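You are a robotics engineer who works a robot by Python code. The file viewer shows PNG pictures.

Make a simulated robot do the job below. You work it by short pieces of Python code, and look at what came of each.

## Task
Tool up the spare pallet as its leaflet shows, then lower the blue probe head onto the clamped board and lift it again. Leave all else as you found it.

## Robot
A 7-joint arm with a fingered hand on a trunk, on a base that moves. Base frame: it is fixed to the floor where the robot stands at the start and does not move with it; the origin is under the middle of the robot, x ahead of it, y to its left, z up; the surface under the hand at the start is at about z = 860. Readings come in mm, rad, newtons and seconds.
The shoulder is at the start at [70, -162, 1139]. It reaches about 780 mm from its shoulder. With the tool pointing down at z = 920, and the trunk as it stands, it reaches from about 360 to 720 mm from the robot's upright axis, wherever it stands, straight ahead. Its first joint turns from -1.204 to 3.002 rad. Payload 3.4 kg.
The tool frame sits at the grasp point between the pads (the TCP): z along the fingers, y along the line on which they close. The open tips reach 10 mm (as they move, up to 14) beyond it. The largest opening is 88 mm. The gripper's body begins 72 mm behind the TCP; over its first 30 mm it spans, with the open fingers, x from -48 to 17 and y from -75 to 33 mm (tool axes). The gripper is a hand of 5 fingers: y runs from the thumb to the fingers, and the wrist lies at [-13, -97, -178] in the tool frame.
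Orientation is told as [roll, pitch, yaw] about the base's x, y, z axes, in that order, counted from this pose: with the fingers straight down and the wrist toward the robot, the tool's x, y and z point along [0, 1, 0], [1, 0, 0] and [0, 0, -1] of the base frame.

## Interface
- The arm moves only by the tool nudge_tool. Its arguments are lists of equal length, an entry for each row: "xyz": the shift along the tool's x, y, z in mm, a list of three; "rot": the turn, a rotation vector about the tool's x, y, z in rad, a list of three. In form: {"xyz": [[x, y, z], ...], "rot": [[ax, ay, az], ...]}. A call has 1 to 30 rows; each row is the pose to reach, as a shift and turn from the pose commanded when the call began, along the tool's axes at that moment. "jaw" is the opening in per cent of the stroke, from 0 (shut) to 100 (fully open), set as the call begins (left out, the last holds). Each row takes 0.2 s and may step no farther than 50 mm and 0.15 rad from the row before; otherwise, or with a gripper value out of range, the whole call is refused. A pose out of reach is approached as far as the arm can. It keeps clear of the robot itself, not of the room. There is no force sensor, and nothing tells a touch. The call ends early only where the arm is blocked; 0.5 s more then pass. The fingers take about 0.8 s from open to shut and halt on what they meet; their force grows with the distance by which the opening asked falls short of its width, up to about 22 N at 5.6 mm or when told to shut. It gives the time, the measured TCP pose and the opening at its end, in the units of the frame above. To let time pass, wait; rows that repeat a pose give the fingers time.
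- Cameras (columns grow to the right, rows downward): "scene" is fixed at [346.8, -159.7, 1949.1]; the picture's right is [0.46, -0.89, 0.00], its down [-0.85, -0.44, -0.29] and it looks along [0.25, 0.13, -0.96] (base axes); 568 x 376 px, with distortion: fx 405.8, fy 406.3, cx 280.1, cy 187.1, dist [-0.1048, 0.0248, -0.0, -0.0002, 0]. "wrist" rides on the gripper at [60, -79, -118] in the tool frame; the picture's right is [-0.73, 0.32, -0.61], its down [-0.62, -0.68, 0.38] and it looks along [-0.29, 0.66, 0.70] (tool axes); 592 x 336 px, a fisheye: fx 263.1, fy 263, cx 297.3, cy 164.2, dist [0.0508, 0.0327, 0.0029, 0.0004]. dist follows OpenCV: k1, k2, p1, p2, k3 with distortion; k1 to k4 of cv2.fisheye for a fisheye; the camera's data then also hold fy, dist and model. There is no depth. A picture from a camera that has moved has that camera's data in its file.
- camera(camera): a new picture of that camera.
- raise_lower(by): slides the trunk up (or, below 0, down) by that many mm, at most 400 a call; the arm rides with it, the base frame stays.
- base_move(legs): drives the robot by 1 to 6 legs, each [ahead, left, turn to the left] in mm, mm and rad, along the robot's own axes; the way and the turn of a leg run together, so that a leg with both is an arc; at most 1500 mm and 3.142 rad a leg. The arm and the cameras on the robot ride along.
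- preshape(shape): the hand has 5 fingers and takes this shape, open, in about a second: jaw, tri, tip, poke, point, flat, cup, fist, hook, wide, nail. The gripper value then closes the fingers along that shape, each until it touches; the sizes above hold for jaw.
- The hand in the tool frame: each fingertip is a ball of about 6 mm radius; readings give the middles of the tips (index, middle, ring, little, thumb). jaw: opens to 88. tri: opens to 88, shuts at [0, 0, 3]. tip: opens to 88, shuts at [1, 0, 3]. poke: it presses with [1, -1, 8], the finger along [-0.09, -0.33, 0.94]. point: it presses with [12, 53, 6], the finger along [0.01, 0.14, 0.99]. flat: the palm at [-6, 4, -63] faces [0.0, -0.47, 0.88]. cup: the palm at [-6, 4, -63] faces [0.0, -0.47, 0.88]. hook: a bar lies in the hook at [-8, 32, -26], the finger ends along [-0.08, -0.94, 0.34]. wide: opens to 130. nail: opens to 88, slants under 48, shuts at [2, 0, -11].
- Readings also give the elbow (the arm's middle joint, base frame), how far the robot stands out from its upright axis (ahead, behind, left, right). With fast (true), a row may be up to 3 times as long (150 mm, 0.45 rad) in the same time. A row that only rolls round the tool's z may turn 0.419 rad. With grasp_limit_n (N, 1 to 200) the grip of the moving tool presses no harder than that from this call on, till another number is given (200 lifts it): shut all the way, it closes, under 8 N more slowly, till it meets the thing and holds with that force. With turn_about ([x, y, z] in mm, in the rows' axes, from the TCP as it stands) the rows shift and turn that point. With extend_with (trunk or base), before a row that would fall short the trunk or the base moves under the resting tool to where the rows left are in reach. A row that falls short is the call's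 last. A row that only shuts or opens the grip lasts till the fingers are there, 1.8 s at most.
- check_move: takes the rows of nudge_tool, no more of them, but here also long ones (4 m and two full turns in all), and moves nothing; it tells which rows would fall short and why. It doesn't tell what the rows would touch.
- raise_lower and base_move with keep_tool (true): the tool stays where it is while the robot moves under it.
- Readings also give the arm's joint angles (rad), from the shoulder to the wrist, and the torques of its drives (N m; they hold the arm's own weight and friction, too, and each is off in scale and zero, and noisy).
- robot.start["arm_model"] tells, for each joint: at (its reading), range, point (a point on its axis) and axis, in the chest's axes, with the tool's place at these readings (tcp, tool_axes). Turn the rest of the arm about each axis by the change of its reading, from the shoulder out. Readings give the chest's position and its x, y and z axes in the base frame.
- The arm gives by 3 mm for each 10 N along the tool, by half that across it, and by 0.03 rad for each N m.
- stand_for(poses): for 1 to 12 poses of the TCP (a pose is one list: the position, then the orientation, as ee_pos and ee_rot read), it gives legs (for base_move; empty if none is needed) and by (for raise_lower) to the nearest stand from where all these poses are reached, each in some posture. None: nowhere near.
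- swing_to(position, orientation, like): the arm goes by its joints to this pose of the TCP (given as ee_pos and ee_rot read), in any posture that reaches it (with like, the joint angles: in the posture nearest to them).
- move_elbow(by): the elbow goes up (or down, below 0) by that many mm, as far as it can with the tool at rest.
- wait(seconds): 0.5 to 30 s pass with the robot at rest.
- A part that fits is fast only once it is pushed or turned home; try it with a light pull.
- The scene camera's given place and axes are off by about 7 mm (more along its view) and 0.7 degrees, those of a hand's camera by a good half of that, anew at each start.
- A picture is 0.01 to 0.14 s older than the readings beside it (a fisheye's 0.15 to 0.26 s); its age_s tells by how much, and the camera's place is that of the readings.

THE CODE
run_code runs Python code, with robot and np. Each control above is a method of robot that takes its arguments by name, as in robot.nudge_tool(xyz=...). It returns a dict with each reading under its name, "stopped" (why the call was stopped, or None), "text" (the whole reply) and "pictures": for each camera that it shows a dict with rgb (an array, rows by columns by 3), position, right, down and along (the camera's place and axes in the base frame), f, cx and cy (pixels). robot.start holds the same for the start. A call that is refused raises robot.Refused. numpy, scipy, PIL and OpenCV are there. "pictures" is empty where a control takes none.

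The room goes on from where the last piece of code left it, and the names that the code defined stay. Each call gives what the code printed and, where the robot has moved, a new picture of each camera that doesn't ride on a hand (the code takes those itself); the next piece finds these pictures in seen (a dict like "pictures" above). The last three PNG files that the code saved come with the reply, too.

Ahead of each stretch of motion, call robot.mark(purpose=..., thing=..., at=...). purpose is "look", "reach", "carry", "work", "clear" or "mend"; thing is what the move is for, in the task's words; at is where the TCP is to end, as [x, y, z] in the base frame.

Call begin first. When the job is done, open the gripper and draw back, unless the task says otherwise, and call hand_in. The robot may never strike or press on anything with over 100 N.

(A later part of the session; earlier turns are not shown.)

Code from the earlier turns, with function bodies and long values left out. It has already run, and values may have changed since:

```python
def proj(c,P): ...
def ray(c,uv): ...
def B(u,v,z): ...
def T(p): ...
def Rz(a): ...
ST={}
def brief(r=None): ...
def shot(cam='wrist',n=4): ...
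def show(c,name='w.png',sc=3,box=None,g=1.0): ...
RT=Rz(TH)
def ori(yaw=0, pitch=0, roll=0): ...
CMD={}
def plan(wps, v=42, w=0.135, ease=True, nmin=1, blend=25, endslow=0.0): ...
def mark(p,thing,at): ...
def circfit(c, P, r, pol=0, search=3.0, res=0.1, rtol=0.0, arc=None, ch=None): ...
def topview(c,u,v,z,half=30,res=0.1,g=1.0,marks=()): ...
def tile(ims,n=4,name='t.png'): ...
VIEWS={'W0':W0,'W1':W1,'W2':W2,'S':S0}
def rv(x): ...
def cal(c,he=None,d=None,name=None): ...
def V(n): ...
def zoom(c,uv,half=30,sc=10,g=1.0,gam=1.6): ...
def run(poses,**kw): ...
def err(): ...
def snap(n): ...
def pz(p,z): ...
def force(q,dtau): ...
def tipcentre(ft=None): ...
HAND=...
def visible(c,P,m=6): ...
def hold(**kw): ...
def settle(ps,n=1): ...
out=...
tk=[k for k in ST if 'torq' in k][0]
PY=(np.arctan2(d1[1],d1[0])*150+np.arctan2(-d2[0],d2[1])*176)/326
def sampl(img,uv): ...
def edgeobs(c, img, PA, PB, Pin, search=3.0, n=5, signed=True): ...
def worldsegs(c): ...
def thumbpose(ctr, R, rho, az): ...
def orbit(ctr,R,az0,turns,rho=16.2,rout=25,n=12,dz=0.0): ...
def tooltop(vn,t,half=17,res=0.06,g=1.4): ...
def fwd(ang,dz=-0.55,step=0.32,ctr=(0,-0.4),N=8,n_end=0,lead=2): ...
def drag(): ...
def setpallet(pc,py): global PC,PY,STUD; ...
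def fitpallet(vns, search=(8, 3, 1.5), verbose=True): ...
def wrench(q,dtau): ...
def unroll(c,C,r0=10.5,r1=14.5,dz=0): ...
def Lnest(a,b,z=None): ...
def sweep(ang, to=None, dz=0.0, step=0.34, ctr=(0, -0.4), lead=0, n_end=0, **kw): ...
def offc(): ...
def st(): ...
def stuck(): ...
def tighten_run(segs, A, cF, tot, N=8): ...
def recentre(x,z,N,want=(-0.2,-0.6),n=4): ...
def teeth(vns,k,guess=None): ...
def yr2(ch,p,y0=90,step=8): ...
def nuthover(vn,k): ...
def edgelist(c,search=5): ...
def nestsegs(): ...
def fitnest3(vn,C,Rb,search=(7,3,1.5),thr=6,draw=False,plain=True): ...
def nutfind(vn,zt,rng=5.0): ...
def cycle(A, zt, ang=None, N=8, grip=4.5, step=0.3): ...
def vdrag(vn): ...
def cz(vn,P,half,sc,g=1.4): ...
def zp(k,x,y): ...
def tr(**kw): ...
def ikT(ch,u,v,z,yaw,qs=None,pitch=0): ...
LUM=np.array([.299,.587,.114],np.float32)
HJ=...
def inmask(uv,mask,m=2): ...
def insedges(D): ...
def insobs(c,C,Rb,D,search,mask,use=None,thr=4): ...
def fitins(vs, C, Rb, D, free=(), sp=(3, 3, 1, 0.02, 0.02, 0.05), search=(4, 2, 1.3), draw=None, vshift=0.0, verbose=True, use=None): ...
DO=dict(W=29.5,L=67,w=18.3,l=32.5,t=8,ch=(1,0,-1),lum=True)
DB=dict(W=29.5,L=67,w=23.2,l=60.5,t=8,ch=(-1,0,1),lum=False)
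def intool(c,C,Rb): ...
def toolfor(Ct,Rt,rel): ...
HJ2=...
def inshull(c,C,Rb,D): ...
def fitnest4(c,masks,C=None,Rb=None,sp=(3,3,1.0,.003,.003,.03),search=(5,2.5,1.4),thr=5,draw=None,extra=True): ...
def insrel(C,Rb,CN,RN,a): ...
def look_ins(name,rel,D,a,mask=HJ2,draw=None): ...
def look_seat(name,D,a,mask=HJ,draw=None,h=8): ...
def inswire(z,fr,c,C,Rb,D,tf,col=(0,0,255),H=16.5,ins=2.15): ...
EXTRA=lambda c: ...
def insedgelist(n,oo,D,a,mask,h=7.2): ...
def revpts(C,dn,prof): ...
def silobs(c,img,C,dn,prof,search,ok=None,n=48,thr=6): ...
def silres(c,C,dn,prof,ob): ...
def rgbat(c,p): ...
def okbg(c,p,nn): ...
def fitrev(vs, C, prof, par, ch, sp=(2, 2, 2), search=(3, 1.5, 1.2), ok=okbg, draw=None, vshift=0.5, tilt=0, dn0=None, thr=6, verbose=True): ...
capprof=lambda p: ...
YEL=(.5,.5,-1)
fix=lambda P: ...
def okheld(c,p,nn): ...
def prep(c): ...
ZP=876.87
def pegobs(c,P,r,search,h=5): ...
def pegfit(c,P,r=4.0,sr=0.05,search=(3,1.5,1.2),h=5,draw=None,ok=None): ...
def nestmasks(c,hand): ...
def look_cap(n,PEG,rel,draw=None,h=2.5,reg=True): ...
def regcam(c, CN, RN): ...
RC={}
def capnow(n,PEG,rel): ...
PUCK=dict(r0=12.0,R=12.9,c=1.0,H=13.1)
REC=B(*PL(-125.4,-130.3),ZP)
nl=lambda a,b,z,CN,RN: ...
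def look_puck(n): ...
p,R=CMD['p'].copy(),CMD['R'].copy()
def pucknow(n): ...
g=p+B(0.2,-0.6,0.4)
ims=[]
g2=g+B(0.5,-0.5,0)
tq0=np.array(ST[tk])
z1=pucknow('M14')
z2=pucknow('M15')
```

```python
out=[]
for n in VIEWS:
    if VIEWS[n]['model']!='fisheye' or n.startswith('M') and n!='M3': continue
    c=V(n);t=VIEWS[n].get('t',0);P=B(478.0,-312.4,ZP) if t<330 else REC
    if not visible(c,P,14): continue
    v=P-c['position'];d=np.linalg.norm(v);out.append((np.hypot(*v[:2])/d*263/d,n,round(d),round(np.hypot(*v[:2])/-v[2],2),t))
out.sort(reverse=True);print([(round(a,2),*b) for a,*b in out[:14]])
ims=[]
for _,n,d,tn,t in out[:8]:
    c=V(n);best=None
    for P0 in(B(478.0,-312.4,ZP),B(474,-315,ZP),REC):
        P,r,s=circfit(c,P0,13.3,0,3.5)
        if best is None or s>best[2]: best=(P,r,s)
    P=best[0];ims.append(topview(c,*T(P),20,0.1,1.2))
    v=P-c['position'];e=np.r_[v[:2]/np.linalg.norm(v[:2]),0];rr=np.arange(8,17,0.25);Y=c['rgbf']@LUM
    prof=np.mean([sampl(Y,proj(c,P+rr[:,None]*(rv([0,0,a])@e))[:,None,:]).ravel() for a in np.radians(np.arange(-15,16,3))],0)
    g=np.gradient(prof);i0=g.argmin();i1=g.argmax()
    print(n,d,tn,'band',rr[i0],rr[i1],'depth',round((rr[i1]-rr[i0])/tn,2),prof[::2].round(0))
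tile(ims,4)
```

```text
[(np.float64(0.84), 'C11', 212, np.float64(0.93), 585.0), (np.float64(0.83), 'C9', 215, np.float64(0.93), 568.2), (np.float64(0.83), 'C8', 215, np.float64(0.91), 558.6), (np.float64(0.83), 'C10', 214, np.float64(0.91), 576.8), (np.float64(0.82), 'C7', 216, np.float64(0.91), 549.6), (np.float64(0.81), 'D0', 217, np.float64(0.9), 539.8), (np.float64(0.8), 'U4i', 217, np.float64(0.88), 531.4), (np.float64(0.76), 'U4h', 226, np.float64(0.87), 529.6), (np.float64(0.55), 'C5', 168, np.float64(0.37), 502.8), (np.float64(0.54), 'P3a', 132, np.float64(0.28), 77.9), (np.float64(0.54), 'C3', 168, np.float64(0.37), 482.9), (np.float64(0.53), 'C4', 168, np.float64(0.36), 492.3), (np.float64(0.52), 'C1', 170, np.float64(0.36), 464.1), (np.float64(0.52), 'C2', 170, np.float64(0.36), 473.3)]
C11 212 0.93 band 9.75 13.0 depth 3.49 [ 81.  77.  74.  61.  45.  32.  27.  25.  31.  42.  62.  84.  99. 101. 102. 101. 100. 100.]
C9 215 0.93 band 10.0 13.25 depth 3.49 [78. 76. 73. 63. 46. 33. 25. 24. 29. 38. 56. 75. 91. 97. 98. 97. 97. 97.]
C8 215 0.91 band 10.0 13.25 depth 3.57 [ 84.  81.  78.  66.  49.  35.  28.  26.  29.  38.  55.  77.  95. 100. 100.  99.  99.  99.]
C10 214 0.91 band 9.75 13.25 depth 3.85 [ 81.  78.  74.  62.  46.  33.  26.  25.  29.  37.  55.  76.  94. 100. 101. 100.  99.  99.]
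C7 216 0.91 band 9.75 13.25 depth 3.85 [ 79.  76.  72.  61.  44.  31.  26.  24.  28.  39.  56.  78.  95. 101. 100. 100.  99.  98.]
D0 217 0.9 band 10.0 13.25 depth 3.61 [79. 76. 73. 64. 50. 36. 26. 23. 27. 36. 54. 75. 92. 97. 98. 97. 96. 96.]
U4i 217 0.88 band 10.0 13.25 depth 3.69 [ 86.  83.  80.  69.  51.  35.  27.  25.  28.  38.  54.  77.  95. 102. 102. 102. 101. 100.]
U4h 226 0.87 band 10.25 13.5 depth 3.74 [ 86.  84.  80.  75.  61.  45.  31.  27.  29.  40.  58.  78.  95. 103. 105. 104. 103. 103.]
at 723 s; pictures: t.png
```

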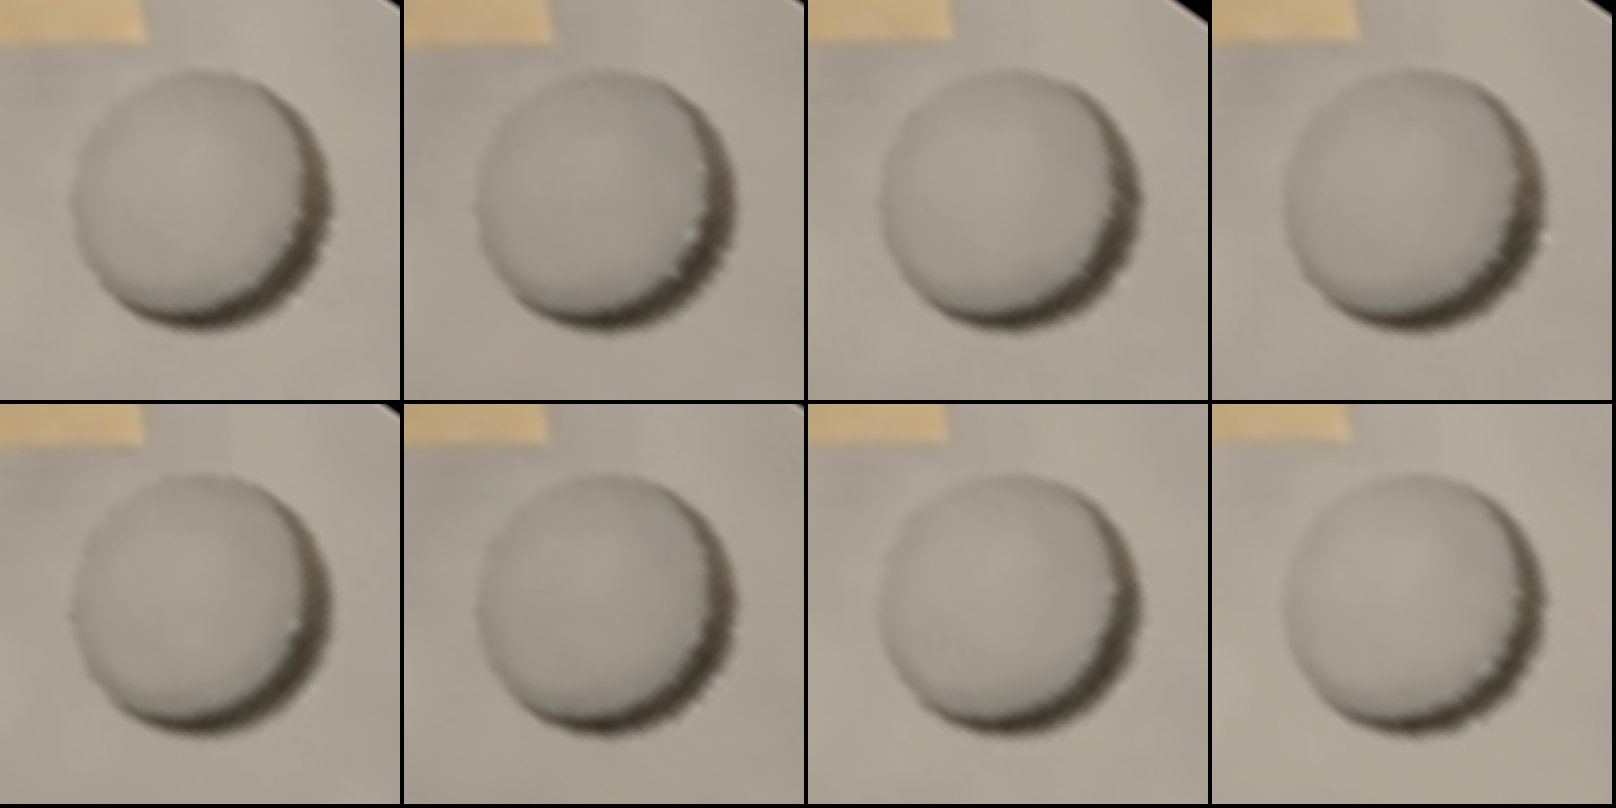

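```python
run([(g2+[0,0,-0.5],R),(g2+[0,0,0.5],R),(pz(g2,894),R),(pz(g2,901),R),(pz(g2,901),R),(pz(g2,901),R)],jaw=40,grasp_limit_n=20)
c=snap('M16');z0,_=zoom(c,(268,226),30,12,1.3,1.6)
mark('work','yellow puck',pz(g2,895))
hold(jaw=0,grasp_limit_n=10);print(ST['width']);assert ST['width']<6
q=g2+B(-0.3,-0.2,0);tq0=np.array(ST[tk])
run(settle([(pz(q,z),R) for z in(897,893,889,885.5,883)],1))
print(T(ST['ee_pos']),err(),ST['width'],force(ST['joint angles'],np.array(ST[tk])-tq0))
run([(pz(q,891),R),(pz(q,901),R)])
run(settle([(pz(q,901),R)],1),jaw=40,grasp_limit_n=20)
c=snap('M17');z1,_=zoom(c,(268,226),30,12,1.3,1.6);brief()
tile([z0,z1],2)
```

```text
0.0
[ 473.53 -316.44  896.3 ] (array([-2.06, -0.48, 13.3 ]), array([-0.19, -0.48,  0.01])) 0.0 [-1.47 -0.2  27.84]
t 730.2 T [ 472.7  -317.25  900.4 ] rpyT [ -0.63  -0.57 -20.04] w 35.9 stop None q [ 0.83  1.68 -1.56  2.09  0.36 -0.67  1.51] chest [ 119.82  100.62 1241.1 ]
at 730 s; pictures: scene, t.png
```

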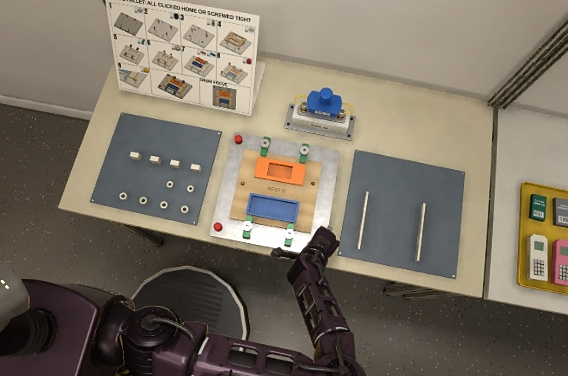

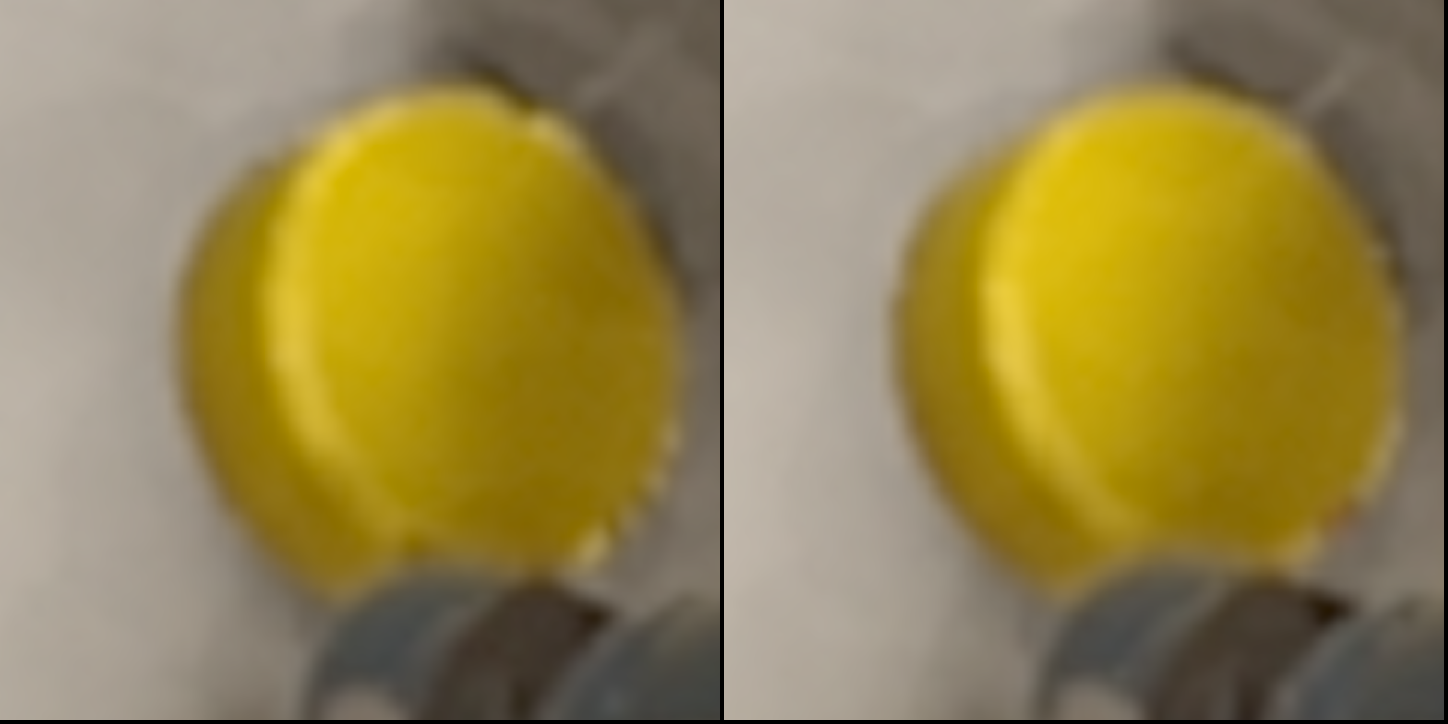

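```python
def band(n):
    c=V(n);C,d,_=fitrev([prep(c)],B(471.8,-315.9,886.6) ,capprof,dict(fix(PUCK),H=(10.5,2)),YEL,sp=(1,1,2),vshift=0,ok=okheld,tilt=0.0,verbose=False);return T(C).round(2),round(_['H'],2)
for n in['M9','M11','M12','M15','M16','M17']: print(n,band(n))
g3=q+B(-0.3,0.5,0);g3[2]=g[2]
run(settle([(pz(g3,895),R),(pz(g3,890),R),(g3,R)],1),jaw=33);print(T(ST['ee_pos']),ST['width']);tq0=np.array(ST[tk])
hold(jaw=0,grasp_limit_n=1.3);print(ST['t'],ST['width'],tipcentre());z1=pucknow('M18')
```

```text
M9 (array([ 472.6 , -316.59,  887.78]), np.float64(11.2))
M11 (array([ 471.39, -316.32,  886.08]), np.float64(10.35))
M12 (array([ 472.09, -316.47,  885.66]), np.float64(10.29))
M15 (array([ 472.56, -316.84,  885.81]), np.float64(10.69))
M16 (array([ 472.86, -315.81,  886.72]), np.float64(10.23))
M17 (array([ 472.15, -316.68,  886.29]), np.float64(10.32))
Traceback (most recent call last):
  File "code262", line 6, in <module>
    run(settle([(pz(g3,895),R),(pz(g3,890),R),(g3,R)],1),jaw=33);print(T(ST['ee_pos']),ST['width']);tq0=np.array(ST[tk])
    ~~~^^^^^^^^^^^^^^^^^^^^^^^^^^^^^^^^^^^^^^^^^^^^^^^^^^^^^^^^^
  File "code12", line 12, in run
    r=upd(robot.nudge_tool(xyz=xyz,rot=rot,**kw))
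          ~~~~~~~~~~~~~~~~^^^^^^^^^^^^^^^^^^^^^^
Refused: row 3 steps farther than a row can; nothing moved
at 730 s; pictures: scene
```

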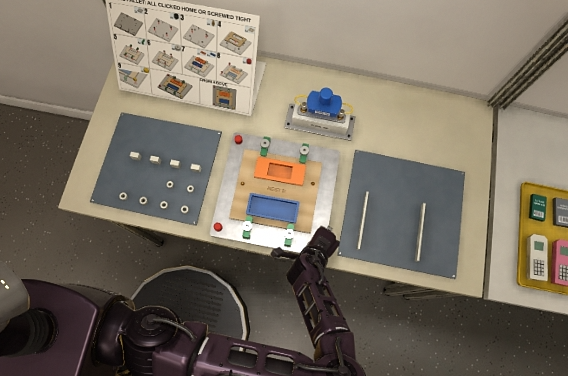

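```python
g3=pz(q+B(-0.3,0.5,0),886.8);print(T(g3),T(CMD['p']))
run(settle([(pz(g3,895),R),(pz(g3,890),R),(g3,R)],1),jaw=35);print(T(ST['ee_pos']),ST['width']);tq0=np.array(ST[tk])
hold(jaw=0,grasp_limit_n=1.3);print(ST['t'],ST['width'],tipcentre());z1=pucknow('M18')
tile([z1],1)
```

```text
[ 475.29 -315.46  886.8 ] [ 475.59 -315.96  901.  ]
[ 471.8  -315.98  885.9 ] 31.2
732.2 19.6 (array([-0.12, -0.25]), np.float64(17.85287017784274))
nest [ 592.39 -180.8   897.9 ] rpy [0.01 0.02 2.26] n 16 med 0.03 sd [0.5  0.46 0.68] [0.08 0.08 0.08]
top [ 472.04 -315.52  887.34] axis [-0.01  0.   -1.  ] {'r0': 12.0, 'R': 12.9, 'c': 1.0, 'H': 9.94} [(24, 0.11)]
[0.1  0.03 0.19] [-0.65 -0.01 10.45]
at 732 s; pictures: scene, t.png
```

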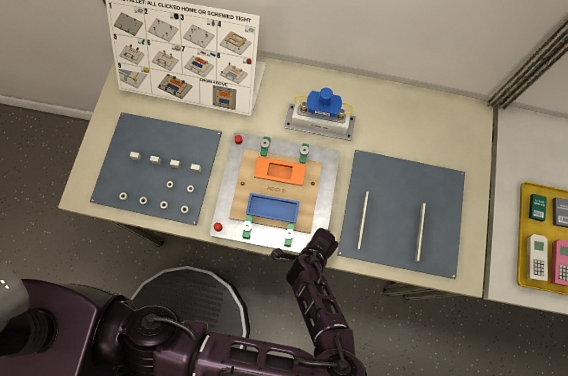

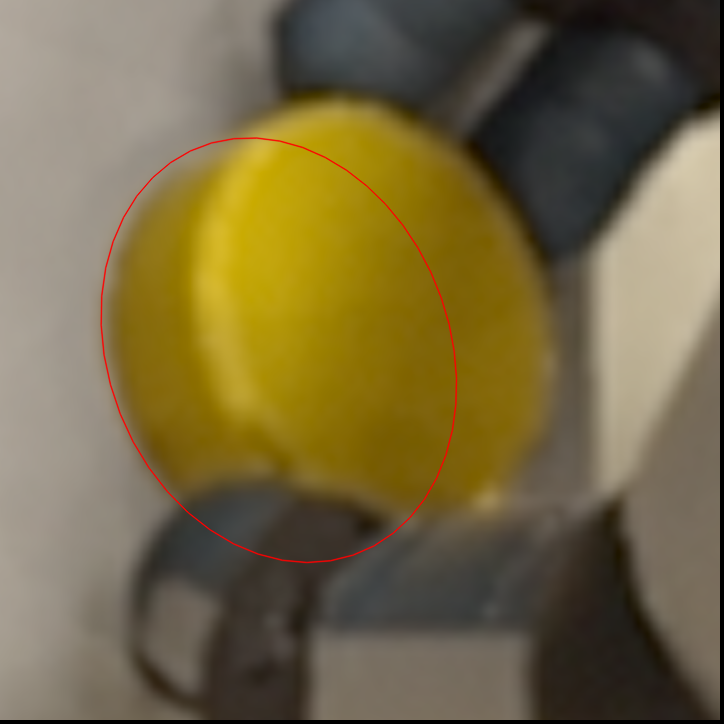

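```python
run(settle([(g3+[0,0,1.5],R),(g3+[0,0,3.0],R)],2))
brief();print(err(),force(ST['joint angles'],np.array(ST[tk])-tq0),tipcentre());z2=pucknow('M19')
tile([z1,z2],2)
```

```text
t 733.1 T [ 472.46 -315.43  888.9 ] rpyT [ -0.63  -0.52 -20.04] w 22.2 stop None q [ 0.82  1.65 -1.58  2.06  0.3  -0.66  1.56] chest [ 120.18  100.42 1241.1 ]
(array([-2.83,  0.03, -0.9 ]), array([-0.02,  0.31, -0.05])) [ 2.03 -0.37 -5.61] (array([-0.9 , -0.61]), np.float64(18.704864609267457))
nest [ 592.53 -180.43  897.89] rpy [-0.    0.01  2.29] n 16 med 0.04 sd [0.5  0.45 0.68] [0.08 0.08 0.08]
top [ 472.89 -315.77  886.86] axis [-0.01  0.   -1.  ] {'r0': 12.0, 'R': 12.9, 'c': 1.0, 'H': 10.35} [(28, 0.16)]
[-0.11  0.76  2.06] [-0.02 -0.56  9.97]
at 733 s; pictures: scene, t.png
```

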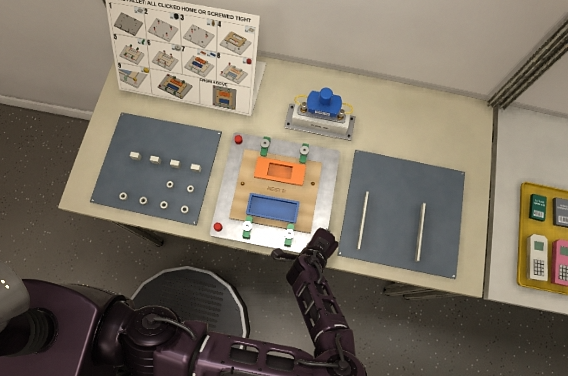

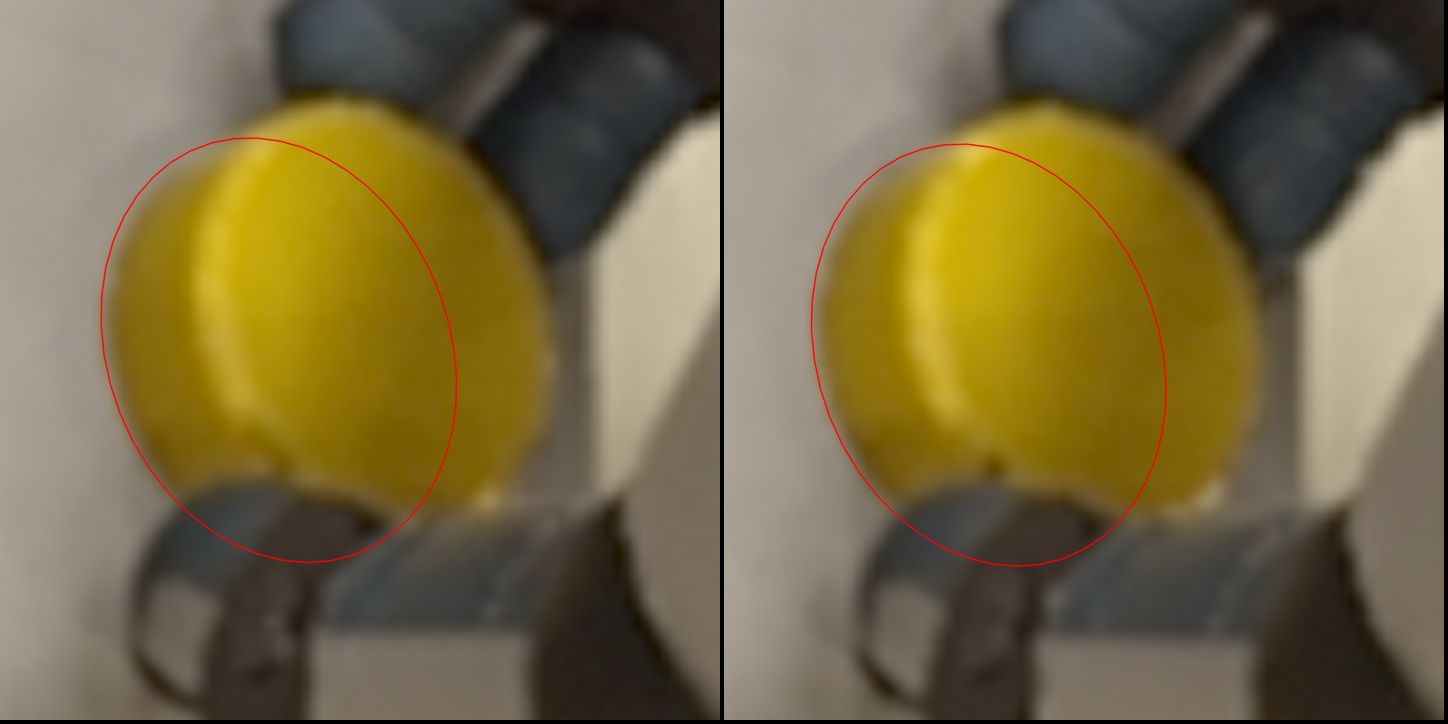

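```python
mark('clear','yellow puck',pz(g3,950))
run([(pz(g3,890),R),(pz(g3,892),R)],jaw=45,grasp_limit_n=20)
run(settle(plan([(pz(g3,925),R),(B(490,-305,965),ori(-10))],v=32),2))
c=snap('Q0');show(c,'a.png',3);brief()
cs=cal(shot('scene',8));z,fr=zoom(cs,(322,110),45,9,1.0,1.0);tile([z],1,'b.png')
```

```text
t 736.4 T [ 487.74 -305.55  964.4 ] rpyT [  0.11   0.17 -10.07] w 39.5 stop None q [ 0.86  1.78 -1.35  2.14  0.81 -0.63  1.01] chest [ 119.47   99.68 1239.4 ]
at 736 s; pictures: scene, a.png, b.png
```

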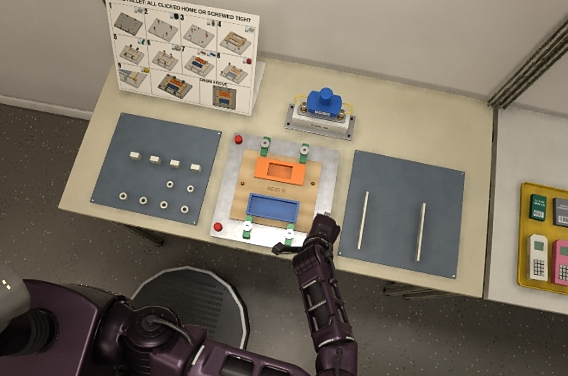

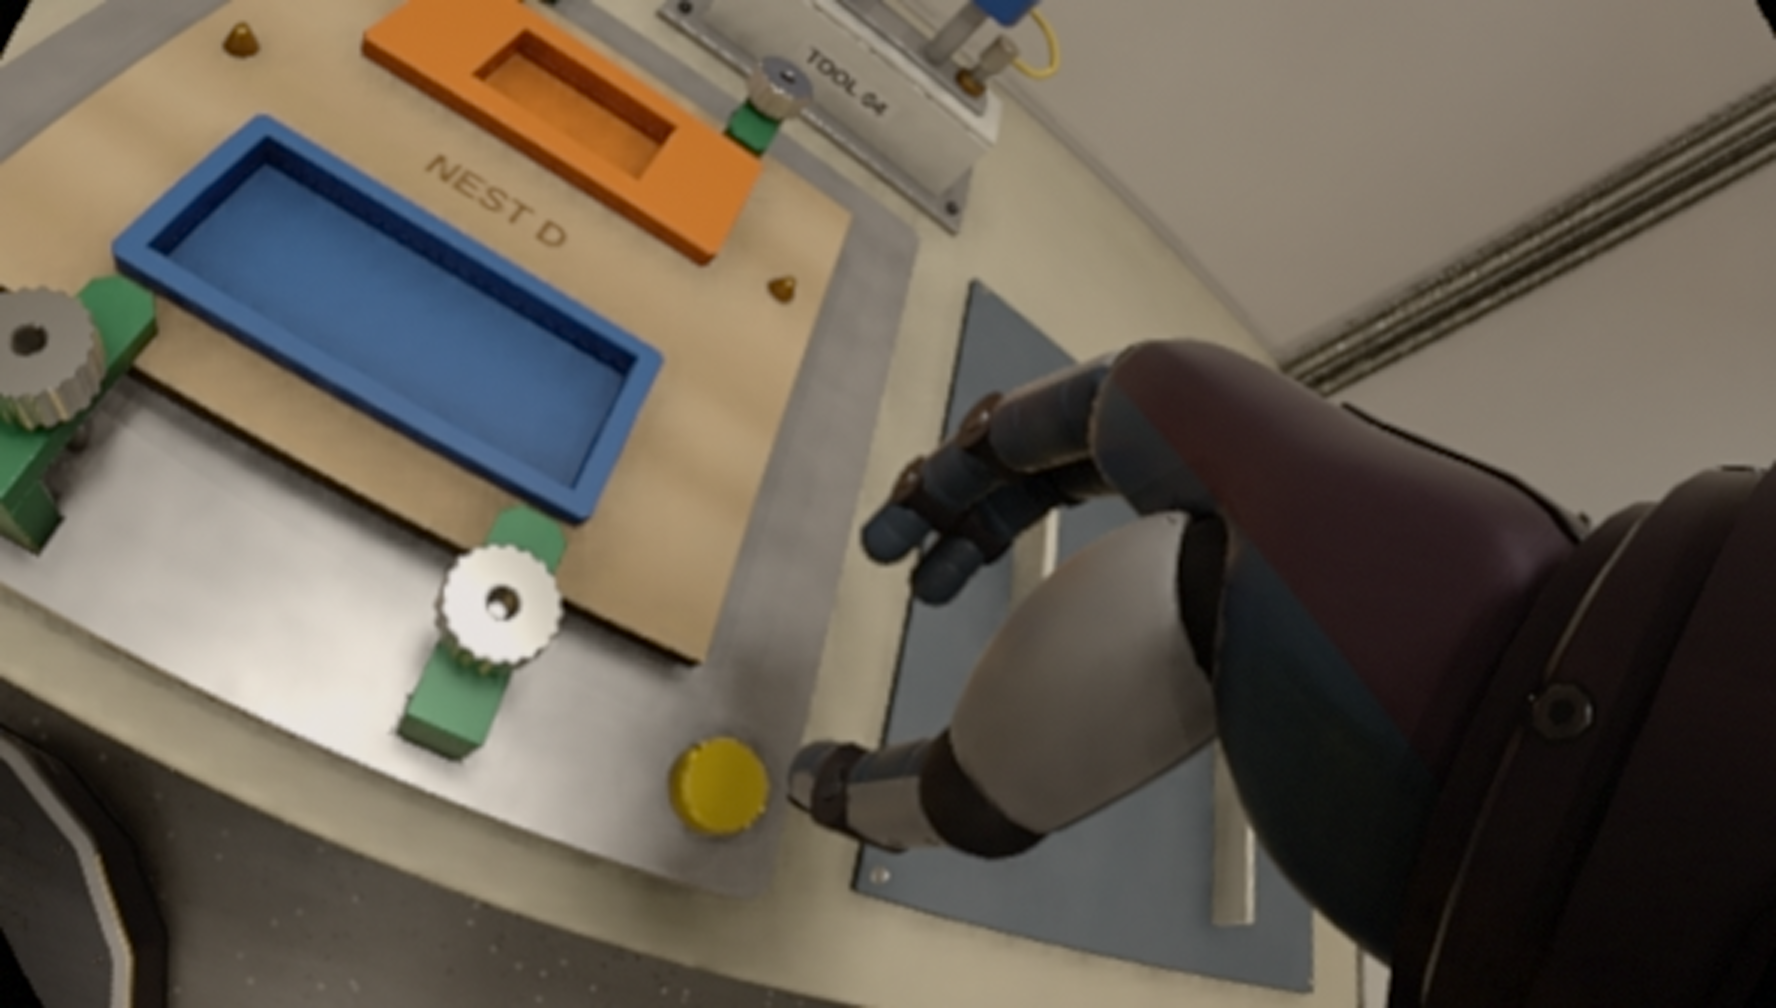

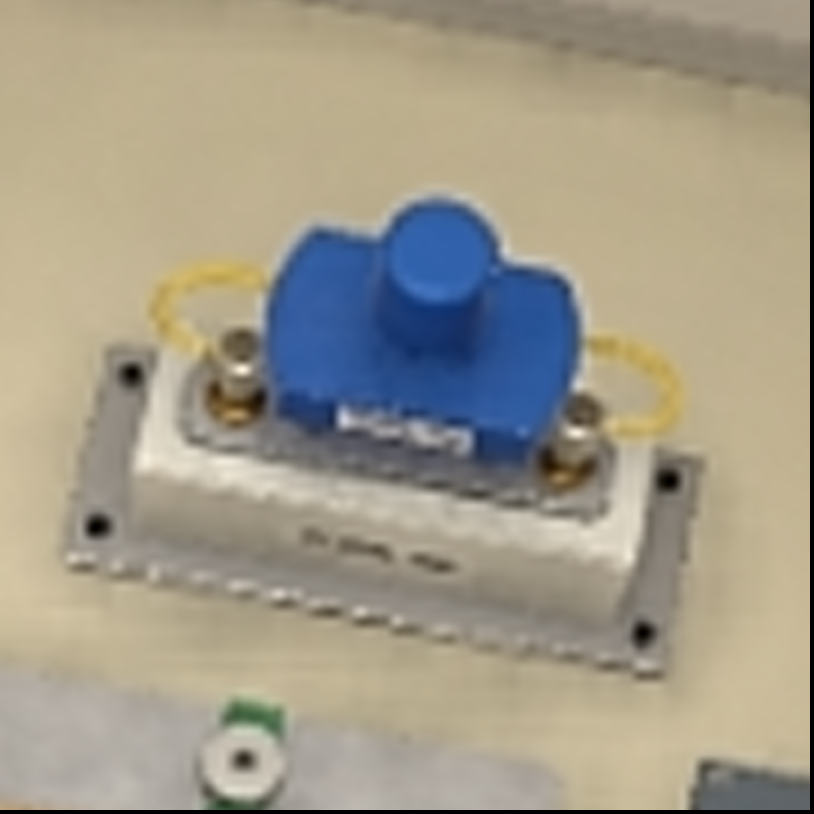

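```python
for n,m in[('Q0',HAND),('M3',HAND),('J9',HJ2)]:
    c=V(n);CN,RN=fitnest4(c,nestmasks(c,m),sp=(3,3,1,.002,.002,.01));RC[n]=regcam(c,CN,RN)
top=('near','far','left','right','pnear','pfar','pleft','pright')
RN0=RT@Rz(PY)
for D,a,vs in[(DO,52.45,[('Q0',HAND),('I6',HJ),('I7',HJ2),('J8',HJ),('K0',HJ),('M3',HAND)]),(DB,-52.45,[('Q0',HAND),('M3',HAND),('J8',HJ),('J9',HJ2),('K0',HJ)])]:
    C,Rb,D2=fitins([(RC[n],m) for n,m in vs],Lnest(a,0)+[0,0,7.2],RN0,D,free=('W','L','w','l'),sp=(2,2,3,.03,.03,.02),use=top,vshift=0.15,search=(2.5,1.5,1.2))
    print('=> over nest',RN0.T@(C-Lnest(a,0)))
    for n,m in vs:
        c=RC[n];Y=c['rgbf']@LUM;W=D2['W'];cam=RN0.T@(c['position']-C);tn=(-W-cam[0])/cam[2];ts=[]
        for b in np.arange(-56,57,8):
            A=lambda bb,z:C+Rb@[-W,bb,z]
            if inmask(proj(c,A(b,-3))[0],m,6) or (a<0 and 40<abs(b)): continue
            e1=edgeobs(c,Y,A(b-4,0),A(b+4,0),A(b,0)+Rb@[3,0,0],1.5,1);e2=edgeobs(c,Y,A(b-4,-7),A(b+4,-7),A(b,-7)-Rb@[3,0,0],1.5,1)
            if e1 and e2:
                d=ray(c,np.array([e1[0][0],e2[0][0]]))@Rb;z=cam[2]+d[:,2]*((-W-cam[0])/d[:,0]);ts.append(z[0]-z[1])
        if ts: print('   ',n,'tan',round(tn,2),'flange',round(float(np.median(ts)),2),len(ts))
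```

```text
nest [ 592.18 -181.93  896.67] rpy [-0.03 -0.06  2.2 ] n 25 med 0.1 sd [0.17 0.13 0.18] [0.11 0.1  0.08]
nest [ 591.7  -181.25  897.34] rpy [0.03 0.03 2.21] n 20 med 0.01 sd [0.33 0.24 0.52] [0.11 0.11 0.08]
nest [ 592.37 -180.6   897.37] rpy [-0.05  0.06  2.21] n 23 med 0.04 sd [0.1  0.11 0.14] [0.1  0.1  0.06]
insert [ 644.16 -178.5   905.68] rpy [-0.07 -0.4   2.17] {'W': np.float64(29.28), 'L': np.float64(67.25), 'w': np.float64(18.35), 'l': np.float64(32.66)} sd [0.24 0.1  0.23] [0.15 0.31 0.11]
    [(0, 'near', 12, 0.07), (0, 'far', 9, 0.0), (0, 'left', 2, -0.04), (0, 'right', 6, -0.1), (0, 'pnear', 8, 0.13), (0, 'pfar', 8, -0.15), (0, 'pleft', 4, 0.25), (0, 'pright', 4, -0.09), (1, 'near', 7, 0.09), (1, 'far', 8, 0.13), (1, 'left', 6, -0.07), (1, 'right', 2, 0.13), (1, 'pnear', 4, -0.04), (1, 'pfar', 6, -0.11), (1, 'pleft', 4, -0.09), (2, 'near', 7, -0.03), (2, 'far', 5, 0.25), (2, 'left', 6, -0.11), (2, 'right', 2, 0.15), (2, 'pnear', 3, -0.11), (2, 'pfar', 3, 0.03), (2, 'pleft', 4, 0.01), (3, 'near', 5, -0.02), (3, 'far', 7, 0.33), (3, 'left', 6, -0.05), (3, 'pnear', 3, 0.01), (3, 'pfar', 5, -0.09), (3, 'pleft', 4, -0.01), (4, 'near', 5, 0.0), (4, 'far', 2, 0.6), (4, 'left', 6, 0.12), (4, 'pnear', 4, -0.43), (4, 'pleft', 3, -0.13), (5, 'near', 6, -0.0), (5, 'right', 6, 0.11), (5, 'pnear', 2, 0.01), (5, 'pright', 2, 0.16)]
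=> over nest [-0.51  0.51  7.78]
    Q0 tan 1.1 flange 7.3 15
    I6 tan 0.38 flange 7.1 7
    I7 tan 0.38 flange 7.32 8
    J8 tan 1.16 flange 7.15 6
    K0 tan 0.69 flange 7.24 7
    M3 tan 1.38 flange 7.36 7
insert [ 539.58 -182.78  905.25] rpy [-0.23  0.41  2.17] {'W': np.float64(29.49), 'L': np.float64(67.32), 'w': np.float64(23.81), 'l': np.float64(60.67)} sd [0.18 0.1  0.24] [0.1  0.3  0.07]
    [(0, 'near', 12, 0.03), (0, 'far', 12, 0.12), (0, 'left', 6, -0.07), (0, 'right', 6, -0.02), (0, 'pnear', 8, 0.01), (0, 'pfar', 8, -0.08), (0, 'pleft', 4, -0.0), (0, 'pright', 4, 0.15), (1, 'near', 11, 0.05), (1, 'far', 11, 0.1), (1, 'left', 3, 0.01), (1, 'right', 6, -0.01), (1, 'pnear', 8, -0.01), (1, 'pfar', 8, -0.09), (1, 'pleft', 4, 0.24), (1, 'pright', 4, 0.01), (2, 'near', 7, 0.06), (2, 'far', 8, 0.32), (2, 'left', 6, 0.01), (2, 'right', 2, 0.1), (2, 'pnear', 3, -0.3), (2, 'pfar', 4, -0.15), (2, 'pleft', 4, -0.22), (3, 'near', 8, -0.05), (3, 'far', 5, 0.34), (3, 'left', 6, 0.09), (3, 'right', 3, 0.06), (3, 'pnear', 4, -0.17), (3, 'pfar', 3, 0.12), (3, 'pleft', 4, -0.18), (3, 'pright', 1, -0.01), (4, 'near', 4, 0.13), (4, 'far', 5, -0.08), (4, 'left', 6, -0.09), (4, 'right', 3, 0.08), (4, 'pnear', 3, -0.08), (4, 'pfar', 3, -0.0), (4, 'pleft', 4, 0.12), (4, 'pright', 2, -0.14)]
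=> over nest [-0.27  0.24  7.35]
    Q0 tan 0.5 flange 6.71 11
    M3 tan 0.65 flange 6.9 11
    J8 tan 0.35 flange 6.78 4
    J9 tan 0.31 flange 6.84 7
    K0 tan 0.08 flange 16.91 3
at 736 s; pictures: none, as the robot has not moved
```

```python
ims=[]
for n,uv,h in[('I7',(405,110),72),('J9',(405,80),72),('K0',(400,105),72),('Q0',(290,30),72)]:
    z,fr=zoom(V(n),uv,h,6,1.25,1.5);ims.append(z)
tile(ims,2,'a.png')
cand=[]
for n in VIEWS:
    if VIEWS[n]['model']!='fisheye': continue
    c=V(n);P=B(828,-255,950);d=np.linalg.norm(P-c['position'])
    if visible(c,P,3): cand.append((round(d),n,T(c['position']).round(0).tolist()))
print(sorted(cand)[:30])
```

```text
[(124, 'U2a', [785.0, -175.0, 1034.0]), (196, 'S3j', [659.0, -311.0, 1033.0]), (199, 'U2d', [661.0, -325.0, 1033.0]), (201, 'U2b', [658.0, -323.0, 1034.0]), (201, 'U2c', [688.0, -141.0, 1036.0]), (201, 'U2g2', [689.0, -135.0, 1033.0]), (202, 'S3h', [659.0, -313.0, 1043.0]), (202, 'U2i', [658.0, -322.0, 1037.0]), (203, 'U2h', [662.0, -323.0, 1045.0]), (209, 'U2g', [676.0, -138.0, 1032.0]), (222, 'U2f3', [649.0, -155.0, 1033.0]), (235, 'P2s', [607.0, -199.0, 1004.0]), (236, 'P2t', [607.0, -199.0, 1009.0]), (237, 'P2i', [607.0, -198.0, 1012.0]), (240, 'P2w', [606.0, -199.0, 1022.0]), (241, 'P2h', [605.0, -199.0, 1024.0]), (338, 'B9', [525.0, -118.0, 1011.0]), (339, 'B8', [525.0, -118.0, 1016.0]), (340, 'B5', [524.0, -120.0, 1020.0]), (340, 'B6', [523.0, -118.0, 1013.0]), (340, 'B7', [523.0, -118.0, 1010.0]), (344, 'B4', [523.0, -119.0, 1033.0]), (346, 'B3', [521.0, -122.0, 1036.0]), (367, 'J3', [500.0, -148.0, 1076.0]), (392, 'J9', [470.0, -119.0, 1030.0]), (395, 'J7', [462.0, -127.0, 1028.0]), (396, 'J6', [462.0, -124.0, 1025.0]), (397, 'J4', [463.0, -121.0, 1033.0]), (397, 'J5', [462.0, -125.0, 1033.0]), (401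, 'J8', [461.0, -119.0, 1037.0])]
at 736 s; pictures: a.png
```

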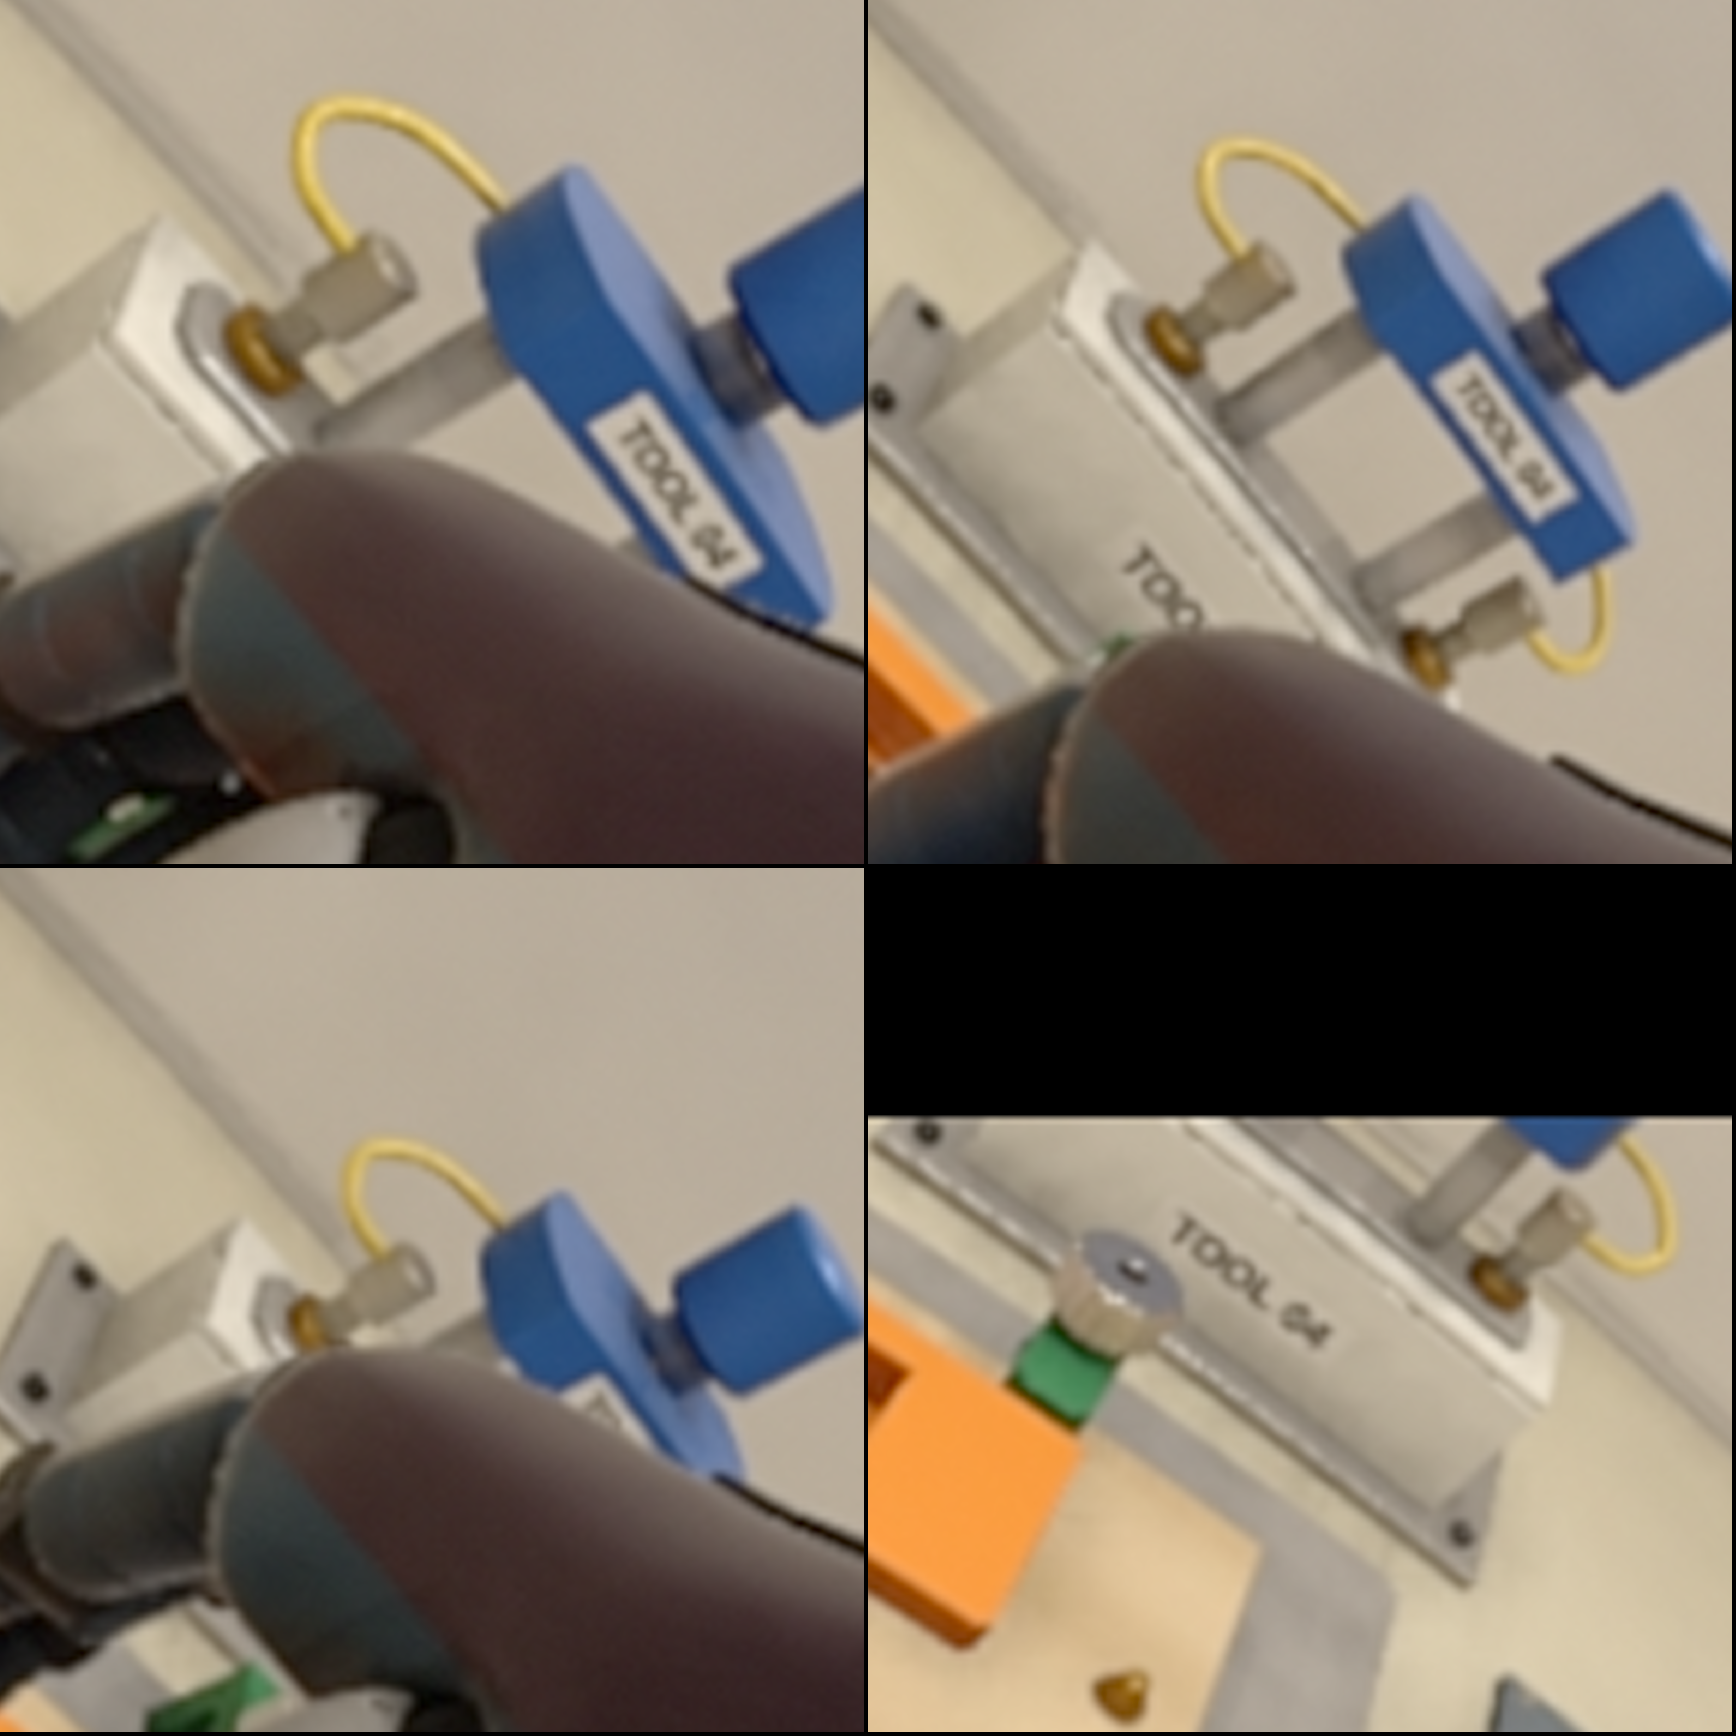

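```python
ims=[]
for n in['S3j','U2d','U2c','U2g2','P2s','B9']:
    c=V(n);uv=proj(c,B(828,-255,950))[0];print(n,uv)
    z,fr=zoom(c,uv,110 if n!='B9' else 73,2.7 if n!='B9' else 4,1.25,1.5) if False else (None,None)
    h=100 if n!='B9' else 75;sc=3 if n!='B9' else 4
    z,fr=zoom(c,uv,h,sc,1.25,1.5);ims.append(z)
tile(ims,3,'a.png')
```

```text
S3j [431.64 319.37]
U2d [434.83 325.1 ]
U2c [317.31  55.09]
U2g2 [313.35  43.24]
P2s [376.81  31.74]
B9 [430.54  88.18]
at 736 s; pictures: a.png
```

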